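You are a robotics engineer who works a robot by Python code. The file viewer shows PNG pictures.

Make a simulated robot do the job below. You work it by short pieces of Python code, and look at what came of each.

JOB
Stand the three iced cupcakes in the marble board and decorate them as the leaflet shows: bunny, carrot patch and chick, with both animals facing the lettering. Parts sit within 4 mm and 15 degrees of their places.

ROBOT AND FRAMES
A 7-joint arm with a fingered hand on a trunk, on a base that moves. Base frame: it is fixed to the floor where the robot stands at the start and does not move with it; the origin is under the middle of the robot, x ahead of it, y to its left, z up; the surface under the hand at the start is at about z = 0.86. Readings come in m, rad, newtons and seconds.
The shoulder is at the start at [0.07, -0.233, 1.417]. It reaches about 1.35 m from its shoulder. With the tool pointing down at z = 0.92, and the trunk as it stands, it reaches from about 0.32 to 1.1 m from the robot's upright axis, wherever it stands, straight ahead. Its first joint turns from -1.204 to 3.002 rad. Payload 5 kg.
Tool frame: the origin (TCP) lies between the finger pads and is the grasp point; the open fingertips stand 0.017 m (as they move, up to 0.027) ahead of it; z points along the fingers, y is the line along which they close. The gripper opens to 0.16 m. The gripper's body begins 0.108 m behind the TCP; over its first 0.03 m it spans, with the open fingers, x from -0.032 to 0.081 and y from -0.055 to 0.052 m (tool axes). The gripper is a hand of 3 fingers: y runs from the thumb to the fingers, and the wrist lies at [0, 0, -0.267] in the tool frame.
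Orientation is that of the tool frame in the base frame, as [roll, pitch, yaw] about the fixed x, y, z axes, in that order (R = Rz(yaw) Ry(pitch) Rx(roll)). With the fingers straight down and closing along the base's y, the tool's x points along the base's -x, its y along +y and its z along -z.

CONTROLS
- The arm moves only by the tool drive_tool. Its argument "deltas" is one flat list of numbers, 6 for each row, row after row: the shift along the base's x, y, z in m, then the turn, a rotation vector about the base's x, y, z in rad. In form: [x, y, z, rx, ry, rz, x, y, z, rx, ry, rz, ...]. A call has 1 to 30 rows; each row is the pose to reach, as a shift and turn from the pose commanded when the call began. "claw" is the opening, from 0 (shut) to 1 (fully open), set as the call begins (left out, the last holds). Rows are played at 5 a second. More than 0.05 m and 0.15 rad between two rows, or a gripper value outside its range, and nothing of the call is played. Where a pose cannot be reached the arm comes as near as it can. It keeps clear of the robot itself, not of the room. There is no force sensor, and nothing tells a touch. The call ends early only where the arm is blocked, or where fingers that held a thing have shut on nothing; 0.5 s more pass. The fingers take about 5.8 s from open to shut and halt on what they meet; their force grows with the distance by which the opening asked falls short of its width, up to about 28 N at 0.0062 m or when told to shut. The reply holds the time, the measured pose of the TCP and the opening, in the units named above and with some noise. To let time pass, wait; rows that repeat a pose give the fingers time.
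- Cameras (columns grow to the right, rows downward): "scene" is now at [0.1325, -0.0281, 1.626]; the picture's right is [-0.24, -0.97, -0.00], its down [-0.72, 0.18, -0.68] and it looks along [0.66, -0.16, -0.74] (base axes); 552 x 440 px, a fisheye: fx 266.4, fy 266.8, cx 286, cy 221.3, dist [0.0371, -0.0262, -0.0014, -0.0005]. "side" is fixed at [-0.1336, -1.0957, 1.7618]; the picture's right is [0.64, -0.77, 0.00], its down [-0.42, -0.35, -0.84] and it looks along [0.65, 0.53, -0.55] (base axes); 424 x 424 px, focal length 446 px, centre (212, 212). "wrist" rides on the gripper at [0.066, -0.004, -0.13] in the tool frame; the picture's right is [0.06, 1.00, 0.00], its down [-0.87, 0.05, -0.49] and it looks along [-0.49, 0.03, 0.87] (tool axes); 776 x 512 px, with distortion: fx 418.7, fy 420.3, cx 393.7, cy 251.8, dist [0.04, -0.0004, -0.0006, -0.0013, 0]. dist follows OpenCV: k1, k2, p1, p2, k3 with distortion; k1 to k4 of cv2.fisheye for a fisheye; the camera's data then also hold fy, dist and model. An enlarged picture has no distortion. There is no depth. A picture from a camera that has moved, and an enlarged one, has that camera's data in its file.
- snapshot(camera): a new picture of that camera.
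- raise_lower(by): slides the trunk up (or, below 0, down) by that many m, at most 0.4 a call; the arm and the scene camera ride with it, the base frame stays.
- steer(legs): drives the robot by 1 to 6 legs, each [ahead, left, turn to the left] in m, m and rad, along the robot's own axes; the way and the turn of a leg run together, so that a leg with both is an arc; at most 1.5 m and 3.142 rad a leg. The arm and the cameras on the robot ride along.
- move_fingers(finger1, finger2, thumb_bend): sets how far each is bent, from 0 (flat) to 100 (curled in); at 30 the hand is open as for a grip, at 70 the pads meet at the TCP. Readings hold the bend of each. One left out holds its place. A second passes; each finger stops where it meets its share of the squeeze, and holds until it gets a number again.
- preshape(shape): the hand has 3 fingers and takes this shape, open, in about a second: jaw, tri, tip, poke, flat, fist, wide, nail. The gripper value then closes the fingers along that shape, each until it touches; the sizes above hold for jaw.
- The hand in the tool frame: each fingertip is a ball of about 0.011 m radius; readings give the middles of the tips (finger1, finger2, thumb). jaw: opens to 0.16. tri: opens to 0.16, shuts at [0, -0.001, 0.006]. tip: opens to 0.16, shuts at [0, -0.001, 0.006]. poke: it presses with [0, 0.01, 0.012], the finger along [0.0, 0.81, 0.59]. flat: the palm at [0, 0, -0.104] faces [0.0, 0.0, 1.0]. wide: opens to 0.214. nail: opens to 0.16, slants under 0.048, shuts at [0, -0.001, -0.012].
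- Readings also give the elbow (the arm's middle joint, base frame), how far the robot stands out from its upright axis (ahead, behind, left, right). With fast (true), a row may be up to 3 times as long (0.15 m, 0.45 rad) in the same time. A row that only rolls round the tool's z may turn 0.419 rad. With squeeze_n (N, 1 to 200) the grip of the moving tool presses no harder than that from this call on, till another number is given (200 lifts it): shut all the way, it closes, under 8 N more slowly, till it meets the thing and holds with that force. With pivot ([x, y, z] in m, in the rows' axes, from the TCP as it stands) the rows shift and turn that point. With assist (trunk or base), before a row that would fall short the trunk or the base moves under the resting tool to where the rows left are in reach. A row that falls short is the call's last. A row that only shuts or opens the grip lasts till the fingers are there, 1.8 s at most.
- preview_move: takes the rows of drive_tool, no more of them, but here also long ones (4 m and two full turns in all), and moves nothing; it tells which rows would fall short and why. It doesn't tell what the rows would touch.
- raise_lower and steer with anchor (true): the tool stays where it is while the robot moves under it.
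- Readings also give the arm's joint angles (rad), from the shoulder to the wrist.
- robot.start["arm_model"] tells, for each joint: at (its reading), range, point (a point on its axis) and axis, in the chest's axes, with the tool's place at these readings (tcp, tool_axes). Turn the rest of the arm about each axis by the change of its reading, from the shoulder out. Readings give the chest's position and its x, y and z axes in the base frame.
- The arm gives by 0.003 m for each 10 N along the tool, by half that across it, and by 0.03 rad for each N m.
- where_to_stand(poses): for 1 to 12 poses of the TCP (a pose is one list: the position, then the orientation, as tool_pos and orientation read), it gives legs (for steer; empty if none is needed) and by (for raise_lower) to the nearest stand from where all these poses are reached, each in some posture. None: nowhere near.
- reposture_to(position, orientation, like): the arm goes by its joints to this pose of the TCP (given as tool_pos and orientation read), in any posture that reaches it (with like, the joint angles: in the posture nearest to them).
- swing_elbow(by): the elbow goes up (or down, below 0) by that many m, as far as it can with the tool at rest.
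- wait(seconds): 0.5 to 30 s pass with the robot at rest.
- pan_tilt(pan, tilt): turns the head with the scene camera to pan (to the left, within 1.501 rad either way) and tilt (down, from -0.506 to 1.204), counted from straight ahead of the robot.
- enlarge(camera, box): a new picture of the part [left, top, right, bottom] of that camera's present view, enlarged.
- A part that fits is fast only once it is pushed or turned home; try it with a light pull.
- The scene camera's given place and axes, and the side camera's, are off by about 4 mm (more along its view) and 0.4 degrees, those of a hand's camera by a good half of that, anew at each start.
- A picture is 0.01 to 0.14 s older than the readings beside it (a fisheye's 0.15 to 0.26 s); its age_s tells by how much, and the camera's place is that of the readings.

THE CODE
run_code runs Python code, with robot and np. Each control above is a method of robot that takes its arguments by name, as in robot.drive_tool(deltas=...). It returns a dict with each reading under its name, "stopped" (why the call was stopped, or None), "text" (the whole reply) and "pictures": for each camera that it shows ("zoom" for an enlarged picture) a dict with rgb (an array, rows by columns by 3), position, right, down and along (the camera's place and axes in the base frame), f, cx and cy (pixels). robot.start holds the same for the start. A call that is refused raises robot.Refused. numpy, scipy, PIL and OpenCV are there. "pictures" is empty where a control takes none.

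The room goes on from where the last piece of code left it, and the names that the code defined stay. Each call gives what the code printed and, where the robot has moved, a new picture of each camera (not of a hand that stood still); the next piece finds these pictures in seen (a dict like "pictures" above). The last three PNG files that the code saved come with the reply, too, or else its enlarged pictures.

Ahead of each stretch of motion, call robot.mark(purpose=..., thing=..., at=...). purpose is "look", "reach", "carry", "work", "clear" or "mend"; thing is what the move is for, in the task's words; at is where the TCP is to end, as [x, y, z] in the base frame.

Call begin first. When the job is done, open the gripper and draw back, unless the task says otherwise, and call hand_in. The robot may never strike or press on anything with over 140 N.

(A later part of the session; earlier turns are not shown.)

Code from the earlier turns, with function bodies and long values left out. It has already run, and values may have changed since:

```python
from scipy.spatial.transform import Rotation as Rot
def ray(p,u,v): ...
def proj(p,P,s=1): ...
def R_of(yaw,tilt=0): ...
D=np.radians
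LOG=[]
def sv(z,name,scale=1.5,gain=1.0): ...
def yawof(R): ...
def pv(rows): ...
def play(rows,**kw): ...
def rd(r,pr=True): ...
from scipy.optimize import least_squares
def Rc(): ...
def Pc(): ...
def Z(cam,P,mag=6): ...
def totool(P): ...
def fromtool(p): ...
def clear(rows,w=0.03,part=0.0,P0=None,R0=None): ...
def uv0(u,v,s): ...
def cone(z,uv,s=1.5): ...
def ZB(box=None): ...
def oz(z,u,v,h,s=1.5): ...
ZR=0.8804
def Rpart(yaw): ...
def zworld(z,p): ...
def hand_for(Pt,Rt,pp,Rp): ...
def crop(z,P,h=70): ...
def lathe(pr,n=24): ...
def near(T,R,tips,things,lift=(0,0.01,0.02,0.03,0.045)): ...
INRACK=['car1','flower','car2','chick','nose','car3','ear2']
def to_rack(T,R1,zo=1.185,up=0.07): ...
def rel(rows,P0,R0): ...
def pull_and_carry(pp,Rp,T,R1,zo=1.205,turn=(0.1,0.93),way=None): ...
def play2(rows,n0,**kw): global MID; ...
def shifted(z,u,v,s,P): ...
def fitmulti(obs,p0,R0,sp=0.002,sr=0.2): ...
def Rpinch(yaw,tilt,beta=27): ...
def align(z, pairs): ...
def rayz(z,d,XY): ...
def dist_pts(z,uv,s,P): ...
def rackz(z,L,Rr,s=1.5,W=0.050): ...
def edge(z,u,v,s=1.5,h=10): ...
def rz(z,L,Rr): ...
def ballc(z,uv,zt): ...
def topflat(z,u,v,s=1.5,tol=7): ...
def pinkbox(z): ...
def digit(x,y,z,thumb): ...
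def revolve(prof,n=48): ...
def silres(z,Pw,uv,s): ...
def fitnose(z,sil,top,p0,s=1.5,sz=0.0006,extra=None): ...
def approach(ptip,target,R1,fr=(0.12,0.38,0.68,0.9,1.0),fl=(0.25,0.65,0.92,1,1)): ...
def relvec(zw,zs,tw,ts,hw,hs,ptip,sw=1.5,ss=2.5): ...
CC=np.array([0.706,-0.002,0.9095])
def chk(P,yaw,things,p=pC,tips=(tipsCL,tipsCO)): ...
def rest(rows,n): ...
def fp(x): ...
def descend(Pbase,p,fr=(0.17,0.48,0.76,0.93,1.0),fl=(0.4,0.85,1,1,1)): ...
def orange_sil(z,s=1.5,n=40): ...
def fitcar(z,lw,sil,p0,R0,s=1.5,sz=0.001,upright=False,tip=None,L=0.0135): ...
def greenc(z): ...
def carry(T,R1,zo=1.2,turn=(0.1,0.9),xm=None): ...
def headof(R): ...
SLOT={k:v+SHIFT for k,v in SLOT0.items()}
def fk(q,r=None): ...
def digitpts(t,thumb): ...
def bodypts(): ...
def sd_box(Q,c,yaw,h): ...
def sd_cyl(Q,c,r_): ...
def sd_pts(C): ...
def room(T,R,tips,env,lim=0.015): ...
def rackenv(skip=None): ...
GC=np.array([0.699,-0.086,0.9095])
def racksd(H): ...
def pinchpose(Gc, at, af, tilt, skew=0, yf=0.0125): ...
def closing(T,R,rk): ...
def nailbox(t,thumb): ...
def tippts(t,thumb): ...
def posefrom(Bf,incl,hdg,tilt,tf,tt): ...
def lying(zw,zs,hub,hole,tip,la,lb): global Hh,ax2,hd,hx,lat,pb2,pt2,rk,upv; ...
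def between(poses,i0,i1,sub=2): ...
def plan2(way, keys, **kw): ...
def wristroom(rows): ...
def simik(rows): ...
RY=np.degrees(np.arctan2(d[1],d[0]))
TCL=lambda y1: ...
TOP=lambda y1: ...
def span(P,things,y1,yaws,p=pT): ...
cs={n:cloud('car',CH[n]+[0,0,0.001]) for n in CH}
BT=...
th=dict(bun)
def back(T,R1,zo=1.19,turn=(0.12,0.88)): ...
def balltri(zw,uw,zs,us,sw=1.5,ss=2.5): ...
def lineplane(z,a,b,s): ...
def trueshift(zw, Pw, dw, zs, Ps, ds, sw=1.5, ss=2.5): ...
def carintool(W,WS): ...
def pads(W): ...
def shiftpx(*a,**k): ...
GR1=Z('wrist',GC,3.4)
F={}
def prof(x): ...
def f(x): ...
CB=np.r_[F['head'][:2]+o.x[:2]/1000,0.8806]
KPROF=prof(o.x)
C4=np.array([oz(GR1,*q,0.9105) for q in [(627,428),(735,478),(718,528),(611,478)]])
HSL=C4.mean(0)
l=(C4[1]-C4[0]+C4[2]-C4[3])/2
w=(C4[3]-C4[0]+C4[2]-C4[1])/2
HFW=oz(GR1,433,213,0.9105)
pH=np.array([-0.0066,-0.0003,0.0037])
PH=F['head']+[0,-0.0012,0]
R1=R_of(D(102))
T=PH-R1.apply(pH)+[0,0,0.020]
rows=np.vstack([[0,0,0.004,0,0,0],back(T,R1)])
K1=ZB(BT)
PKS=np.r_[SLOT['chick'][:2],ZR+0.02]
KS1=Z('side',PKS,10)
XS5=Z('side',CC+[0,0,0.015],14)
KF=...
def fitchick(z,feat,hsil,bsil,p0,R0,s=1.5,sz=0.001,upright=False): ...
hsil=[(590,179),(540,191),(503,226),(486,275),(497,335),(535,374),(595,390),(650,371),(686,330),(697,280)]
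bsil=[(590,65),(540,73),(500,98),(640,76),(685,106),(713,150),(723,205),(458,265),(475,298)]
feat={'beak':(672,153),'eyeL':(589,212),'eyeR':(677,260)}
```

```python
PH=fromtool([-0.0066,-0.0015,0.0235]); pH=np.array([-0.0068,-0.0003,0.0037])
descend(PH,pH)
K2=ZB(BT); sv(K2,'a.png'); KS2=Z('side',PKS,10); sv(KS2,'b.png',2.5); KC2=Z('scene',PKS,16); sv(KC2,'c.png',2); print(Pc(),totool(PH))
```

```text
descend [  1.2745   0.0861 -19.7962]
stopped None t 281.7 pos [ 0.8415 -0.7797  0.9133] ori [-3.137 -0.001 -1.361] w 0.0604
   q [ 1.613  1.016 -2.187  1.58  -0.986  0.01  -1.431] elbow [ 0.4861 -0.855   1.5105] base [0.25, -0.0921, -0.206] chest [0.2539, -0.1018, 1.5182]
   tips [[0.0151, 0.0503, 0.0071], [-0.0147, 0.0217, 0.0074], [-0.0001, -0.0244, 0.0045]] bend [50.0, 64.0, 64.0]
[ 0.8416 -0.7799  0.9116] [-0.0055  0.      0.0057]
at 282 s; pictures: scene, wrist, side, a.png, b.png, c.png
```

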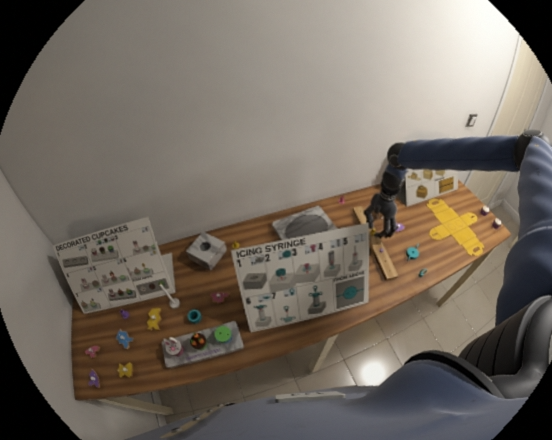

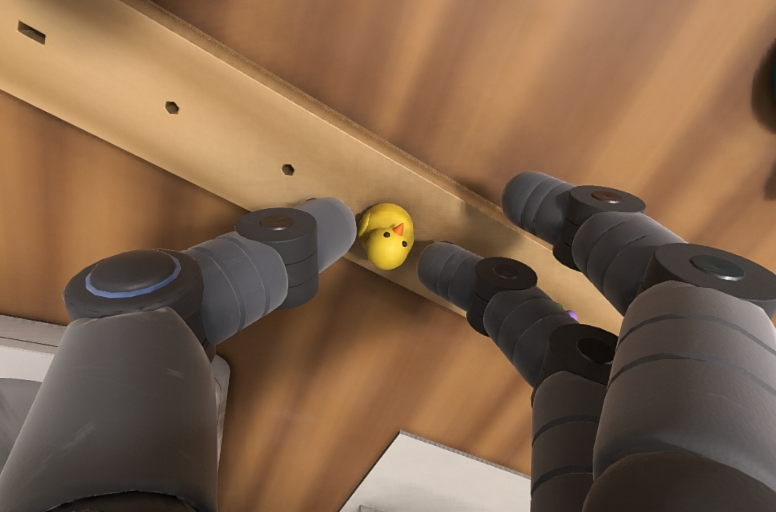

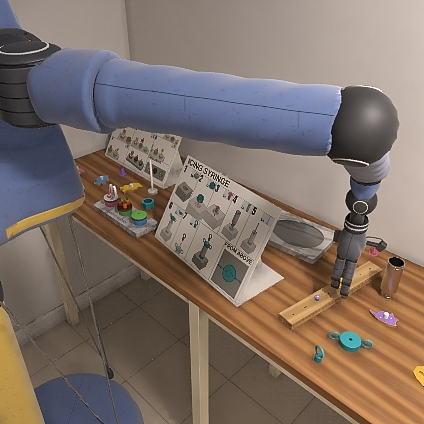

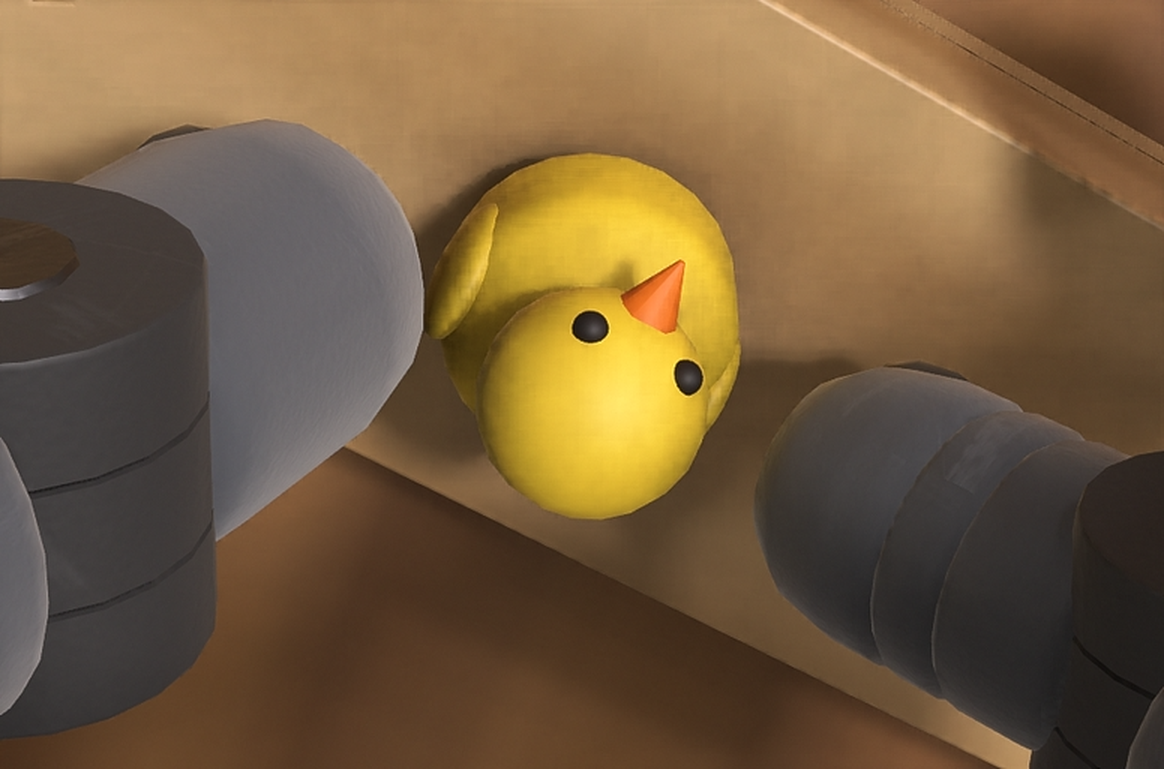

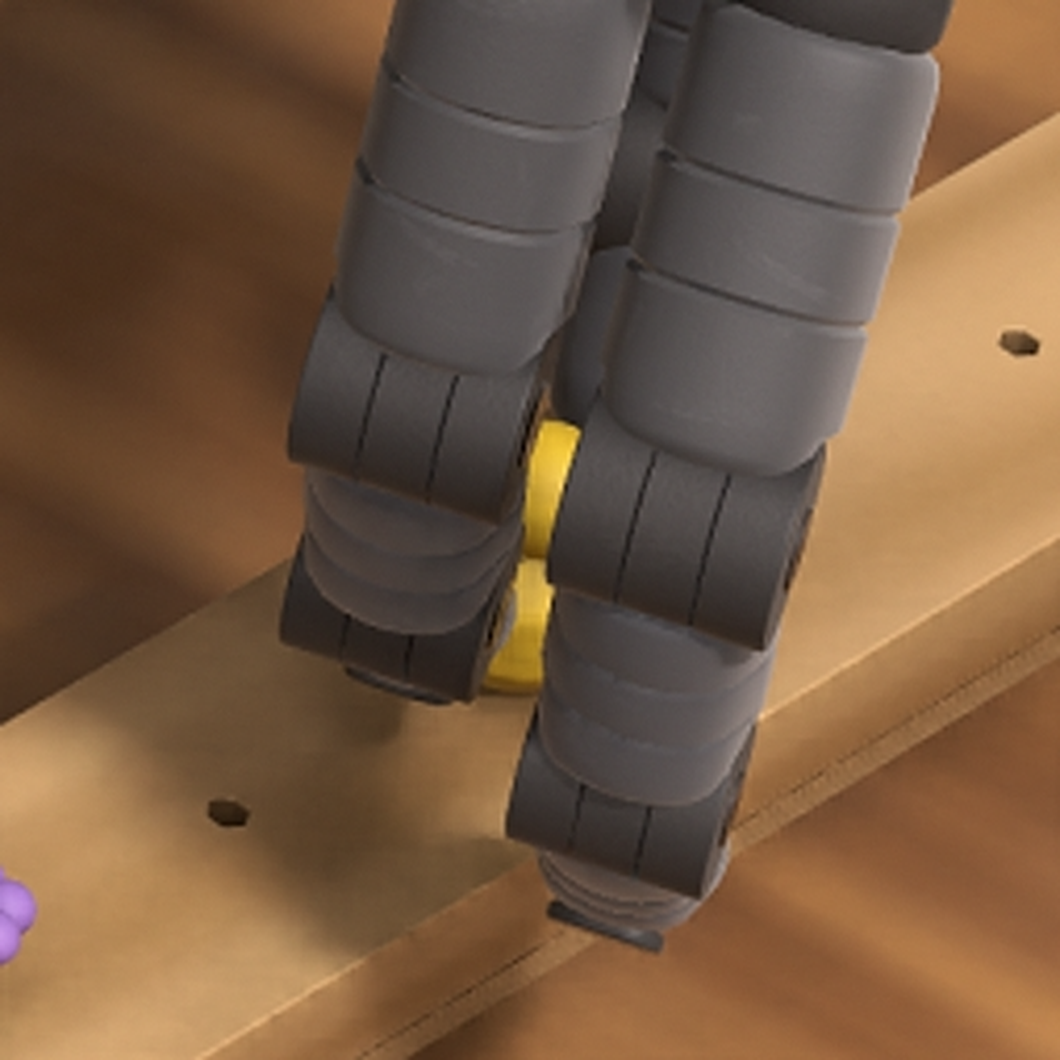

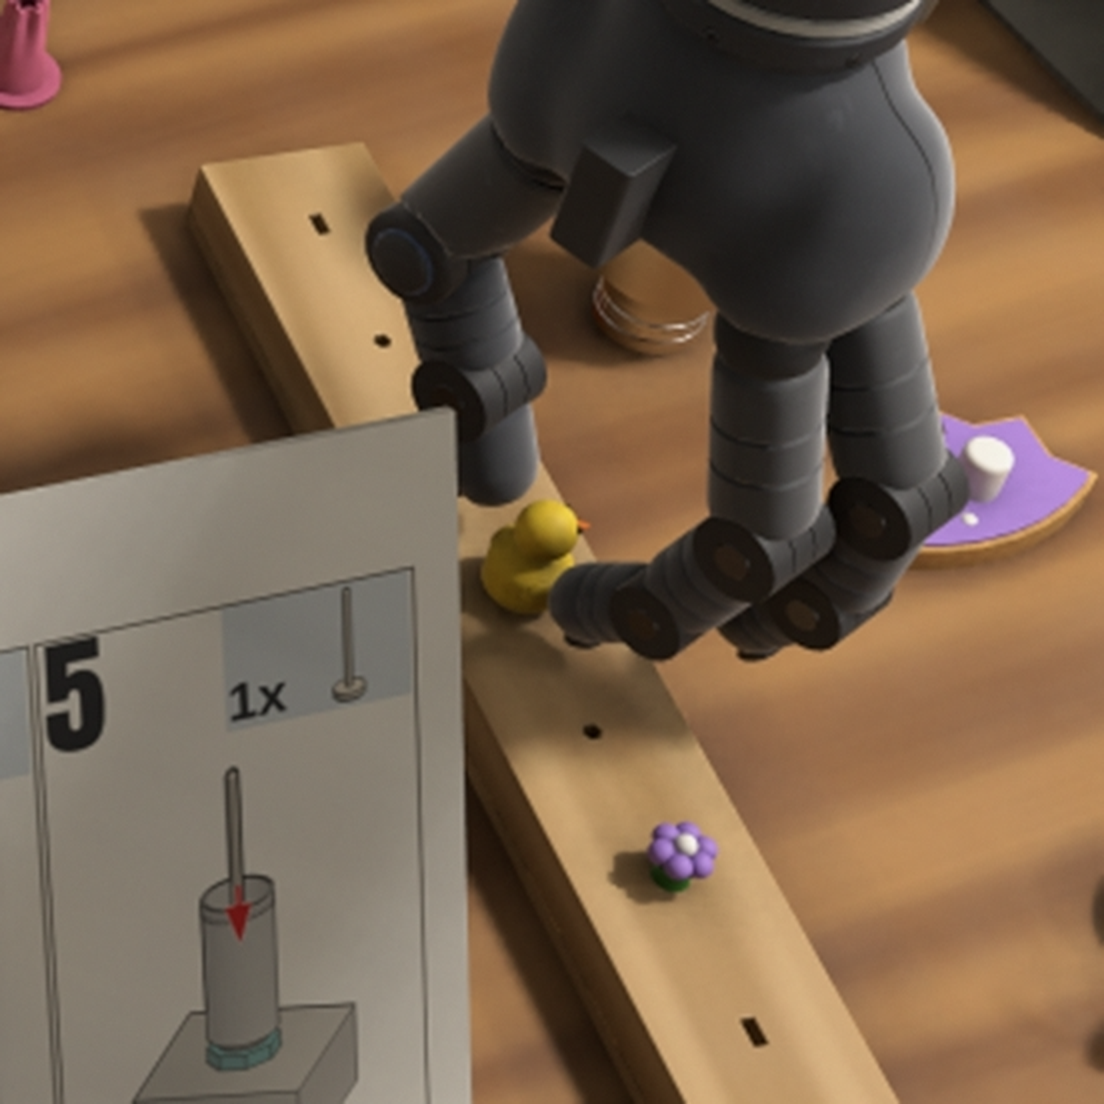

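```python
hsil=[(585,286),(535,298),(496,335),(477,390),(487,455),(530,503),(590,520),(650,503),(693,462),(708,415)]
bsil=[(590,152),(535,161),(490,188),(645,165),(695,198),(727,245),(738,310),(450,370),(468,405)]
feat={'beak':(683,261),'eyeL':(590,327),'eyeR':(688,377)}
for sz,u in ((0.0001,True),(0.01,True)):
    pk,Rk=fitchick(K2,feat,hsil,bsil,totool(np.r_[0.8406,-0.7733,0.8806]),Rc().inv()*Rpart(RY+90),sz=sz,upright=u); print(fromtool(pk))
c=crop(KC2,PKS,70); sv(c,'a.png',7,1.3)
print('thumb',ballc(K2,[(300,124),(355,154),(402,210),(424,285),(417,345),(390,398)],0.005))
print('f2',ballc(K2,[(880,367),(820,385),(780,424),(757,480),(757,545),(783,597)],0.007))
```

```text
base [-7.5 -1.5 31.1] head [-6.4 -1.1  5.3] up(world) [ 0.002 -0.002  1.   ] part yaw 75.1 rms 1.14
[ 0.8415 -0.7722  0.8805]
base [-7.8 -1.5 31.9] head [-6.8 -1.1  6.1] up(world) [ 0.002 -0.     1.   ] part yaw 75.0 rms 1.03
[ 0.8415 -0.7719  0.8797]
thumb (array([  0.4609, -24.289 ,   5.    ]), np.float64(11.66303025890812))
f2 (array([-14.4945,  20.7038,   7.    ]), np.float64(10.073045864076166))
at 282 s; pictures: a.png
```

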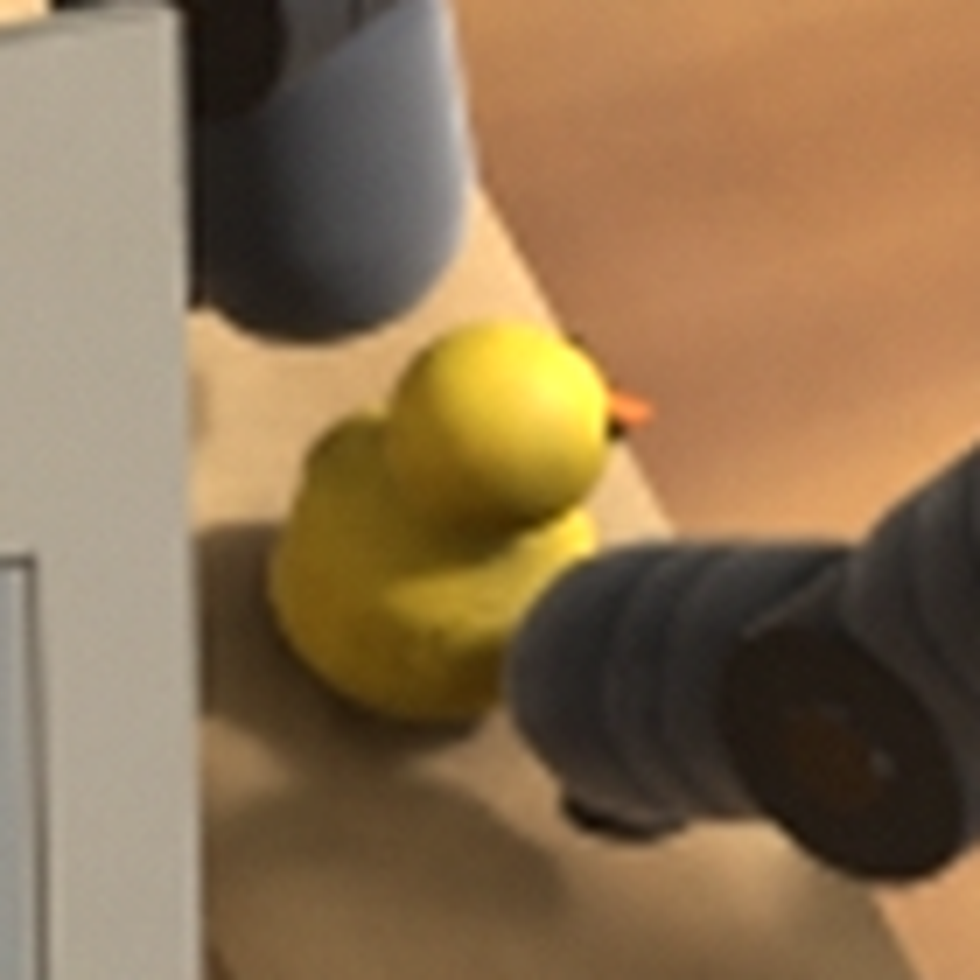

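```python
hc=[(500,320),(420,357),(388,430),(575,350),(610,425),(580,500)]
zc=align(c,[(fromtool([-0.0065,-0.0011,0.0056]),cone(c,hc,7)[0])])
for n,w,s in (('head',hsil,hc),('thumb',[(300,124),(355,154),(402,210),(424,285),(417,345),(390,398)],[(468,170),(455,245),(400,315),(310,345),(230,322)]),('f2',[(880,367),(820,385),(780,424),(757,480),(757,545),(783,597)],[(650,543),(570,568),(520,625),(505,690),(535,760)])):
    X,r_,e=balltri(K2,w,zc,s,1.5,7); print(n,totool(X)*1000,r_,e)
```

```text
align [[ 0.1396 -0.0661  0.1294]]
head [-6.5401 -1.1085  5.558 ] [np.float64(7.92), np.float64(7.71)] 0.024807898081876584
thumb [  0.1421 -24.6041   5.4836] [np.float64(11.71), np.float64(11.4)] 0.24379290210736443
f2 [-14.9525  20.7454   7.7024] [np.float64(10.12), np.float64(10.04)] 0.08707516015041011
at 282 s; pictures: none, as the robot has not moved
```

```python
d=Rc().apply([0.0008,-0.0005,0.0024]); play([np.r_[d*0.7,0,0,0],np.r_[d,0,0,0]])
K3=ZB(BT); KS3=Z('side',PKS,10)
a=shiftpx(K2,K3,635,360,1.5,h=55,hs=50); b=shiftpx(KS2,KS3,610,870,2.5,40,25)
dd,e=trueshift(K2,zworld(K2,[-0.002,0.001,0.003]),a,KS2,zworld(K2,[0.015,0.06,0.0]),b); q=(np.array([-6.54,-1.1,5.56])-Rc().inv().apply(dd))/1000; print(a,b,e,'head in tool',q*1000)
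if abs(q[0]+0.0074)<0.0012 and abs(q[1]+0.0005)<0.0015 and 0.002<q[2]<0.0045:
    k=(q[1]+0.0005)/0.0025; j=(q[0]+0.0073)*0.5/0.0025
    r=rd(robot.move_fingers(finger2=round(68.3-k+j,1),thumb_bend=round(68.3+k-j,1))); print(r['fingertips'],r['bend'])
K4=ZB(BT); sv(K4,'a.png'); KS4=Z('side',PKS,10); KC4=Z('scene',PKS,16); sv(crop(KC4,PKS,70),'b.png',7,1.3)
print('head',shiftpx(K3,K4,640,385,1.5,h=45,hs=50),'body',shiftpx(K3,K4,600,190,1.5,h=40,hs=30),'rack',shiftpx(KS3,KS4,228,812,2.5,20,15))
```

```text
stopped None t 282.2 pos [ 0.8427 -0.7802  0.9093] ori [-3.137 -0.001 -1.361] w 0.0604
   q [ 1.611  1.014 -2.185  1.573 -0.984  0.012 -1.433] elbow [ 0.4887 -0.8579  1.5102] base [0.25, -0.0921, -0.206] chest [0.254, -0.1018, 1.5182]
   tips [[0.0151, 0.0503, 0.0071], [-0.0147, 0.0217, 0.0074], [-0.0001, -0.0244, 0.0045]] bend [50.0, 64.0, 64.0]
[10.759  32.3945] [ 9.1676 10.0378] [ 0.5122 -1.286   1.3672  1.7098] head in tool [-7.7981 -0.2805  3.687 ]
stopped None t 283.5 pos [ 0.8434 -0.7815  0.9095] ori [-3.137 -0.001 -1.361] w 0.0538
   q [ 1.609  1.012 -2.185  1.573 -0.983  0.012 -1.433] elbow [ 0.4897 -0.8553  1.509 ] base [0.25, -0.0921, -0.206] chest [0.2538, -0.1018, 1.5182]
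[[0.0151, 0.0503, 0.0071], [-0.0149, 0.0164, 0.0068], [-0.0006, -0.017, 0.0046]] [50.0, 67.0, 68.0]
head [1.3603 6.3605] body [-0.7652  4.0213] rack [-0.082   0.0519]
at 283 s; pictures: scene, wrist, side, a.png, b.png
```

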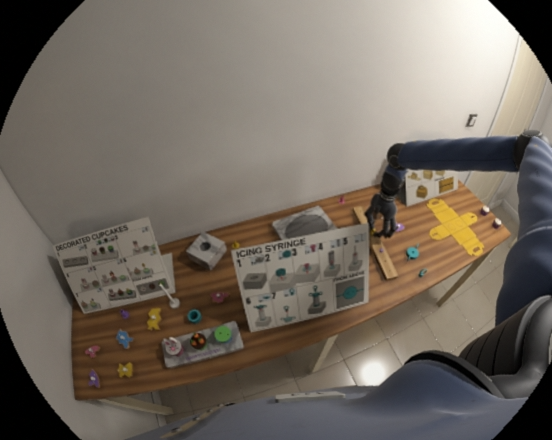

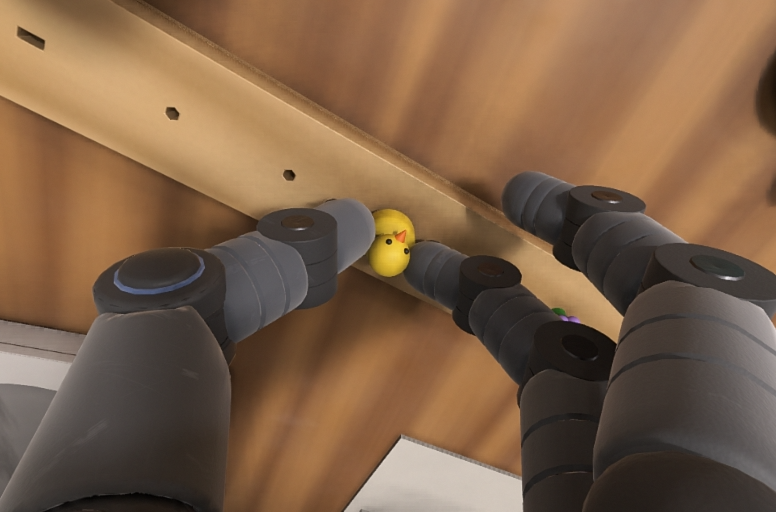

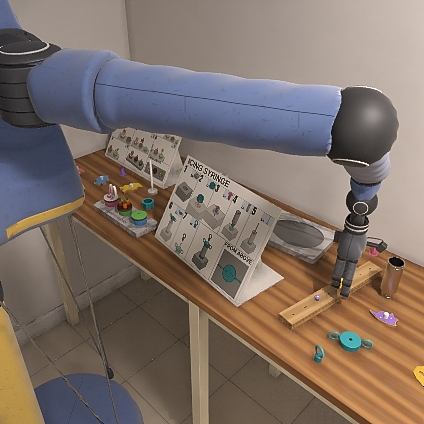

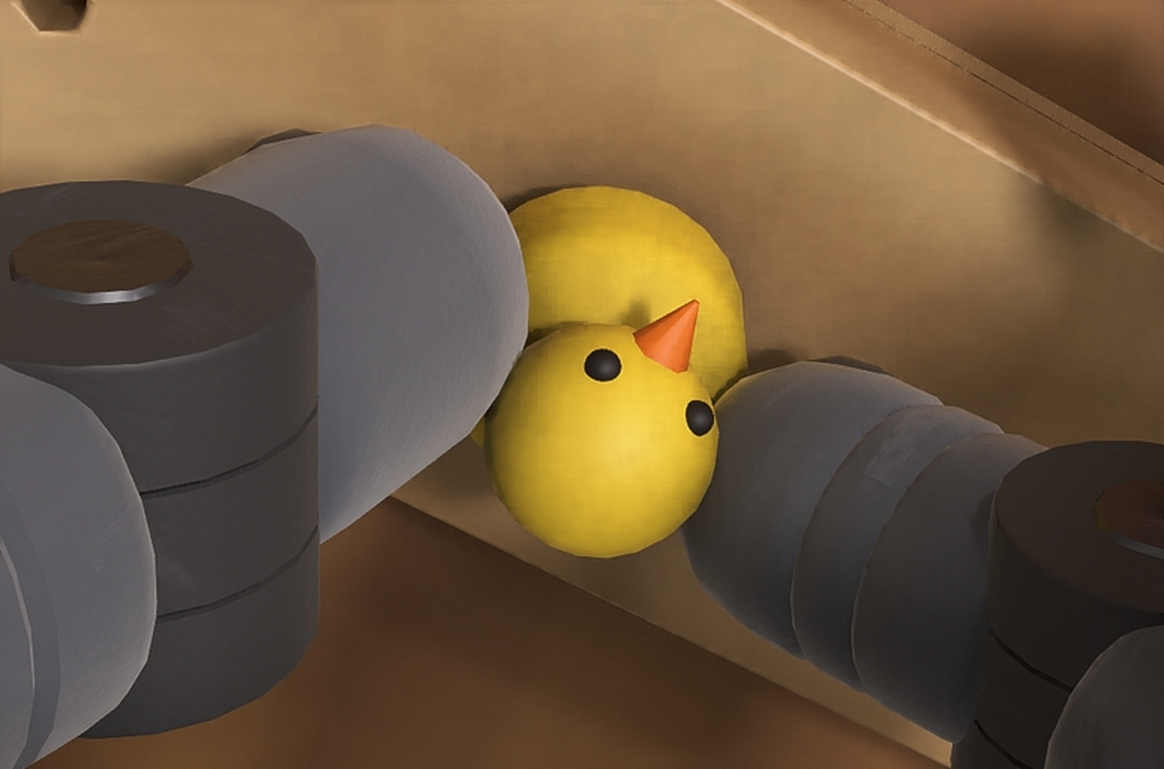

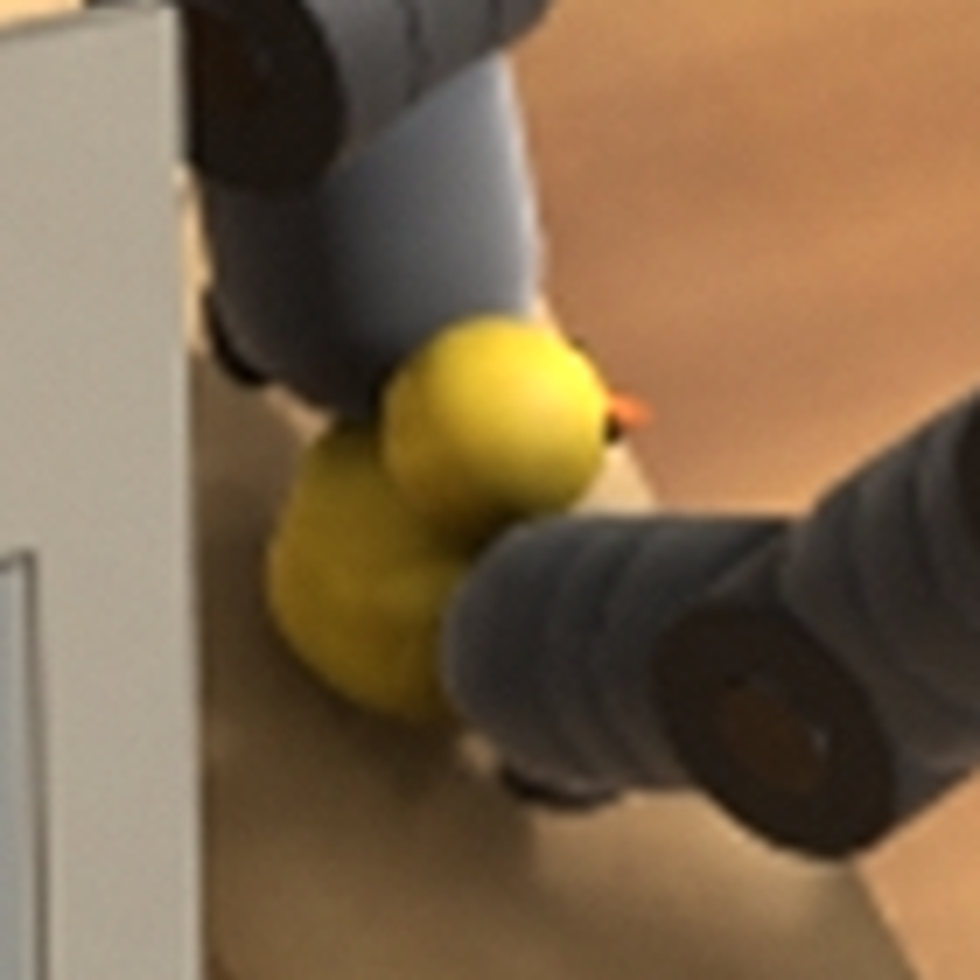

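```python
r=rd(robot.wait(seconds=0.8)); print(r['fingertips'],r['bend'])
K5=ZB(BT); sv(K5,'a.png'); KS5=Z('side',PKS,10); KC5=Z('scene',PKS,16); sv(crop(KC5,PKS,70),'b.png',7,1.3)
print('head',shiftpx(K4,K5,640,385,1.5,h=45,hs=50),'body',shiftpx(K4,K5,620,200,1.5,h=40,hs=30),'rack',shiftpx(KS3,KS5,228,812,2.5,20,15))
```

```text
stopped None t 284.3 pos [ 0.8435 -0.7814  0.9094] ori [-3.139 -0.001 -1.361] w 0.0527
   q [ 1.609  1.012 -2.185  1.571 -0.984  0.014 -1.435] elbow [ 0.4871 -0.8553  1.5095] base [0.25, -0.0921, -0.206] chest [0.2538, -0.1018, 1.5182]
[[0.0151, 0.0503, 0.0071], [-0.0149, 0.0164, 0.0068], [-0.0005, -0.0155, 0.0057]] [50.0, 67.0, 68.0]
head [6.8819 1.341 ] body [1.1658 0.4915] rack [-0.0323  0.0411]
at 284 s; pictures: scene, wrist, side, a.png, b.png
```

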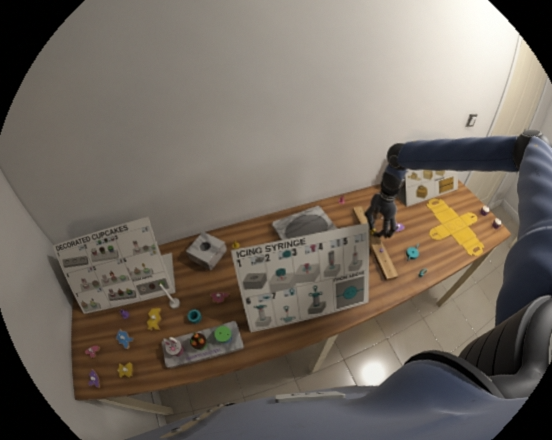

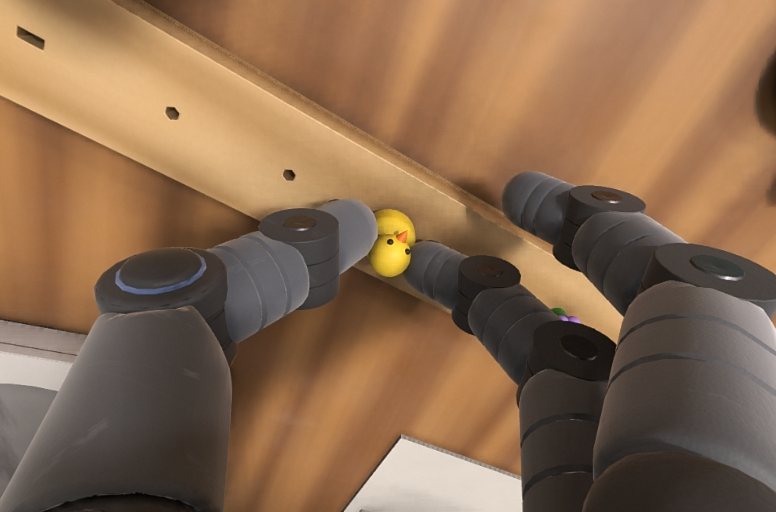

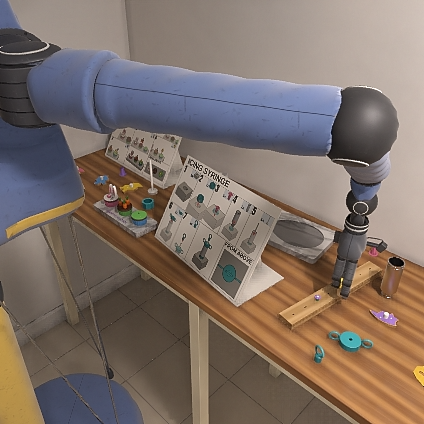

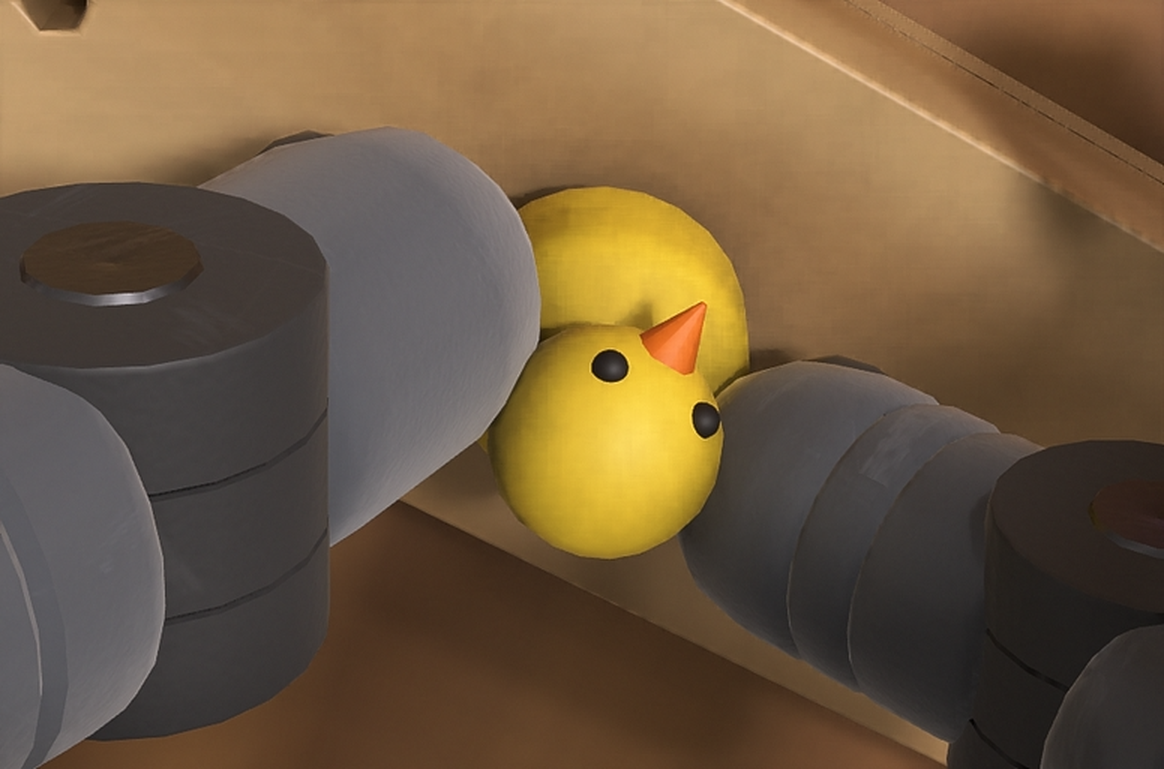

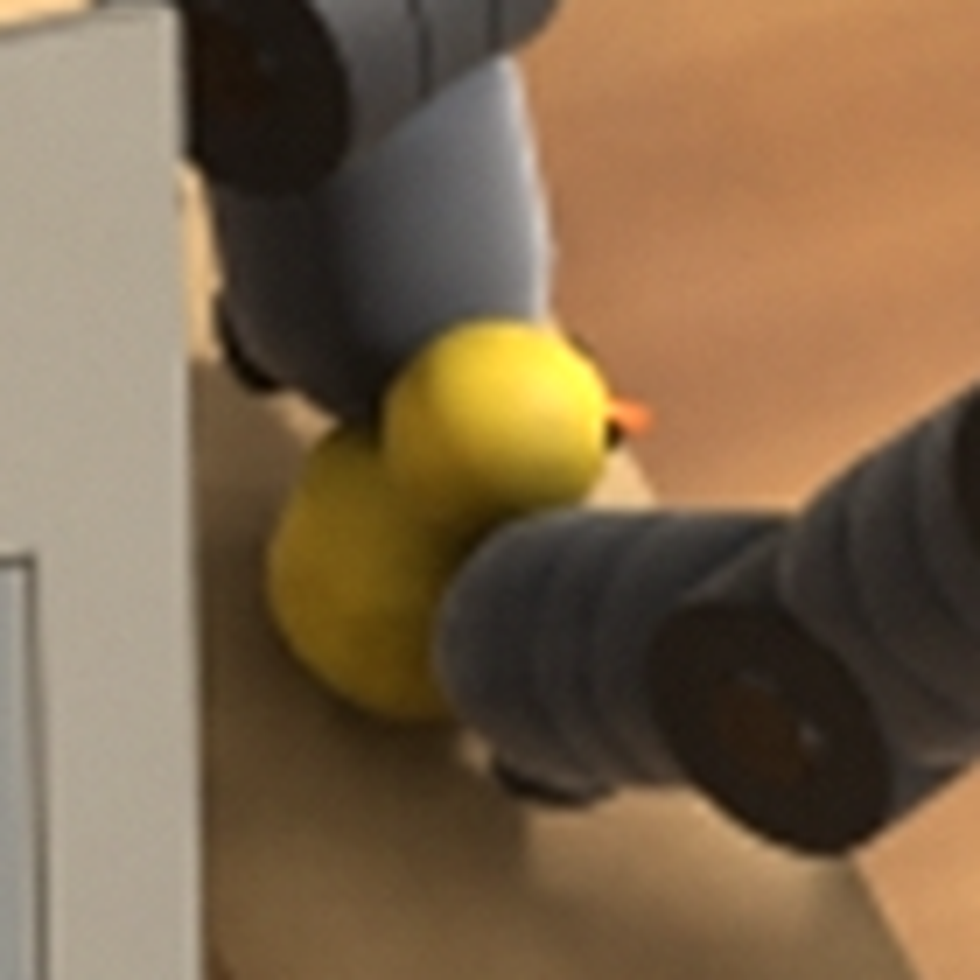

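```python
robot.mark(purpose='carry',thing='chick',at=list(map(float,HSL-R_of(D(22)).apply([-0.0088,0,0.029]))))
play([[0,0,0.0006,0,0,0],[0,0,0.0025,0,0,0],[0,0,0.005,0,0,0],[0,0,0.007,0,0,0]])
K6=ZB(BT); sv(K6,'a.png'); KS6=Z('side',PKS,10); KC6=Z('scene',PKS,16); sv(crop(KC6,PKS,70),'b.png',7,1.3)
print('head',shiftpx(K5,K6,645,385,1.5,h=45,hs=50),'body',shiftpx(K5,K6,620,200,1.5,h=40,hs=40),'rack',shiftpx(KS3,KS6,228,812,2.5,20,15),Pc())
```

```text
stopped None t 285.5 pos [ 0.8429 -0.7803  0.9161] ori [-3.139 -0.001 -1.361] w 0.0525
   q [ 1.618  1.018 -2.183  1.578 -0.995  0.014 -1.433] elbow [ 0.4869 -0.8542  1.5099] base [0.25, -0.0921, -0.206] chest [0.2537, -0.1018, 1.5182]
   tips [[0.0151, 0.0503, 0.0071], [-0.0149, 0.0164, 0.0068], [-0.0005, -0.0155, 0.0057]] bend [50.0, 67.0, 68.0]
head [ 1.3094 -4.2185] body [1.0348 1.3589] rack [ 0.4936 -0.154 ] [ 0.8433 -0.7817  0.9167]
at 285 s; pictures: scene, wrist, side, a.png, b.png
```

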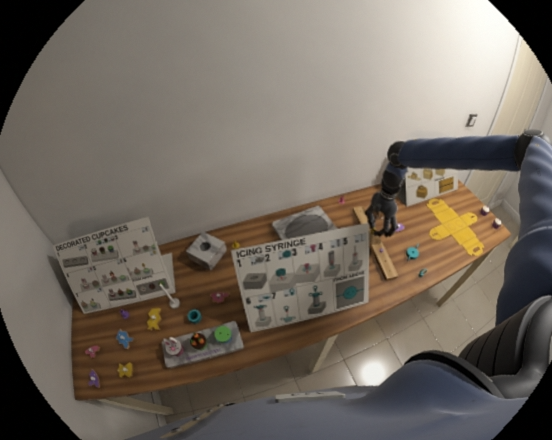

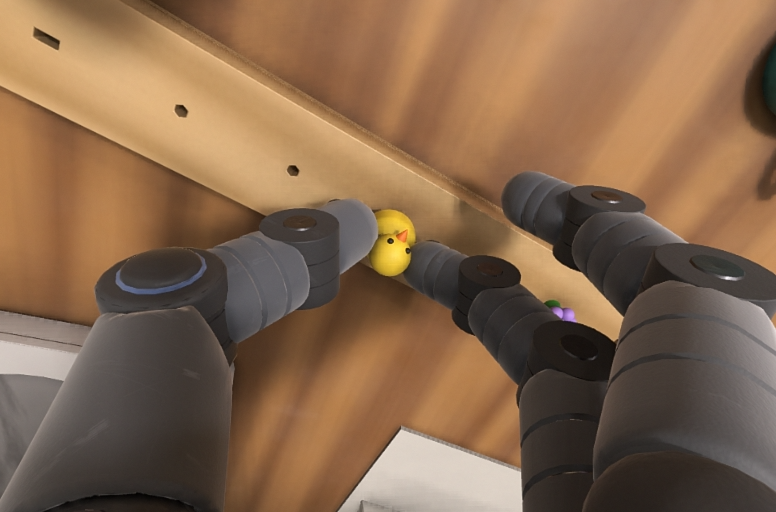

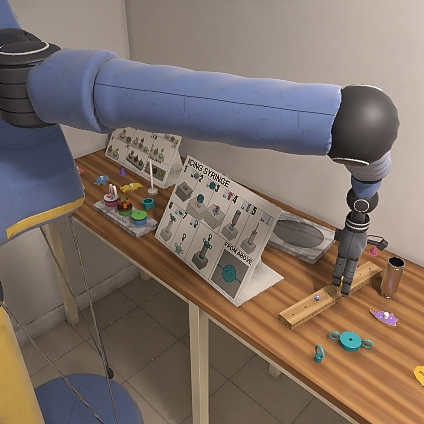

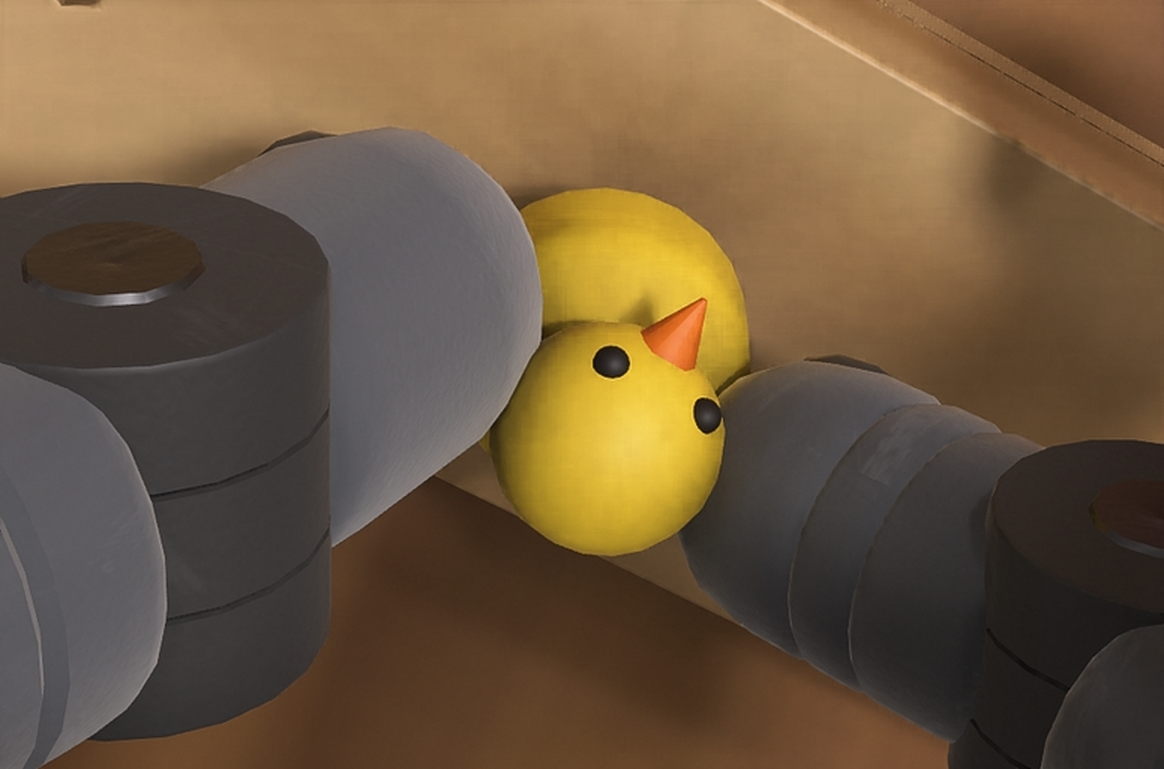

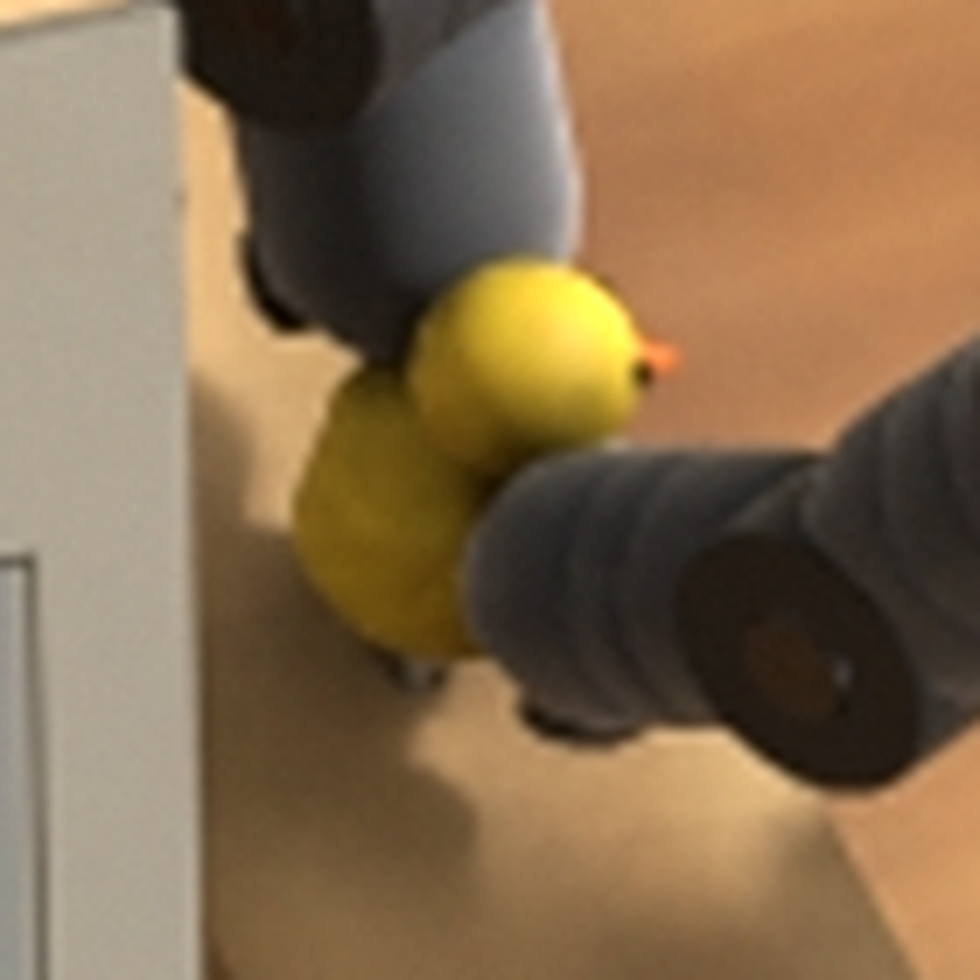

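```python
hsil=[(600,321),(555,331),(490,440),(502,492),(545,538),(605,555),(665,538),(708,497),(724,448)]
bsil=[(605,187),(560,193),(525,208),(660,199),(710,235),(740,282),(750,350)]
feat={'beak':(706,299),'eyeL':(611,361),'eyeR':(707,416)}
pk,Rk=fitchick(K6,feat,hsil,bsil,np.array([-0.009,-0.0005,0.0294]),Rc().inv()*Rpart(RY+90),sz=0.0005)
T,R1=hand_for(HSL+[0,0,0.031],Rpart(-3.5),pk,Rk); print(T,yawof(R1),R1.apply([0,0,1]))
rows=carry(T,R1); print(len(rows)); t=pv(rows); c=clear(rows,0.06,0.048)
th['back']=cs['back']; print(near(T-[0,0,0.031],R1,[tuple(t_) for t_ in LOG[-1]['fingertips']],th))
if 'fall short: row' not in t and c>0.02:
    play(rows[:3])
    K7=ZB(BT); KS7=Z('side',PKS,10)
    a=shiftpx(KS3,KS7,228,812,2.5,20,15); b=shiftpx(K6,K7,645,385,1.5,h=45,hs=50); print(a,b)
    if np.linalg.norm(a)<2.5 and np.linalg.norm(b)<15:
        play(rest(rows,3)); INRACK.remove('chick')
        PG=GC+[0,0,0.018]
        K8=ZB(BT); sv(K8,'a.png',gain=1.3); KS8=Z('side',PG,14); sv(KS8,'b.png',2.5,1.3); KC8=Z('scene',PG,16); sv(KC8,'c.png',2,1.3)
    else:
        sv(K7,'a.png'); sv(KS7,'b.png',2.5)
```

```text
base [-9.8 -0.5 29.6] head [-8.2  0.   3.8] up(world) [ 0.003 -0.024  1.   ] part yaw 72.0 rms 0.76
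[ 0.6945 -0.0804  0.9713] 26.500906177878697 [-0.0218 -0.0128 -0.9997]
29
29 rows: every row is in reach
clearance {'syr': 0.023, 'cupl': 0.265, 'plunger': 0.201, 'barrel': 0.064}
{'earR': 89.8, 'earL': 108.2, 'nose': 107.0, 'fr': 9.3, 'fl': 33.4, 'back': 27.7}
stopped None t 286.5 pos [ 0.8435 -0.781   0.9338] ori [-3.133  0.001 -1.36 ] w 0.0525
   q [ 1.642  1.03  -2.173  1.597 -1.023  0.016 -1.429] elbow [ 0.4824 -0.8569  1.5204] base [0.25, -0.0921, -0.206] chest [0.2535, -0.1017, 1.5182]
   tips [[0.0151, 0.0503, 0.0071], [-0.0149, 0.0164, 0.0068], [-0.0005, -0.0155, 0.0057]] bend [50.0, 67.0, 68.0]
[ 0.3554 -0.0587] [3.0183 3.6927]
stopped None t 292.5 pos [ 0.6959 -0.0805  0.9713] ori [-3.14  -0.029 -2.675] w 0.0525
   q [ 1.592  0.026 -2.065  2.129 -1.143 -0.213  1.37 ] elbow [ 0.823  -0.4346  1.5155] base [0.25, -0.0921, -0.206] chest [0.2565, -0.0953, 1.5207]
   tips [[0.0151, 0.0503, 0.0071], [-0.0149, 0.0164, 0.0068], [-0.0005, -0.0155, 0.0057]] bend [50.0, 67.0, 68.0]
at 293 s; pictures: scene, wrist, side, a.png, b.png, c.png
```

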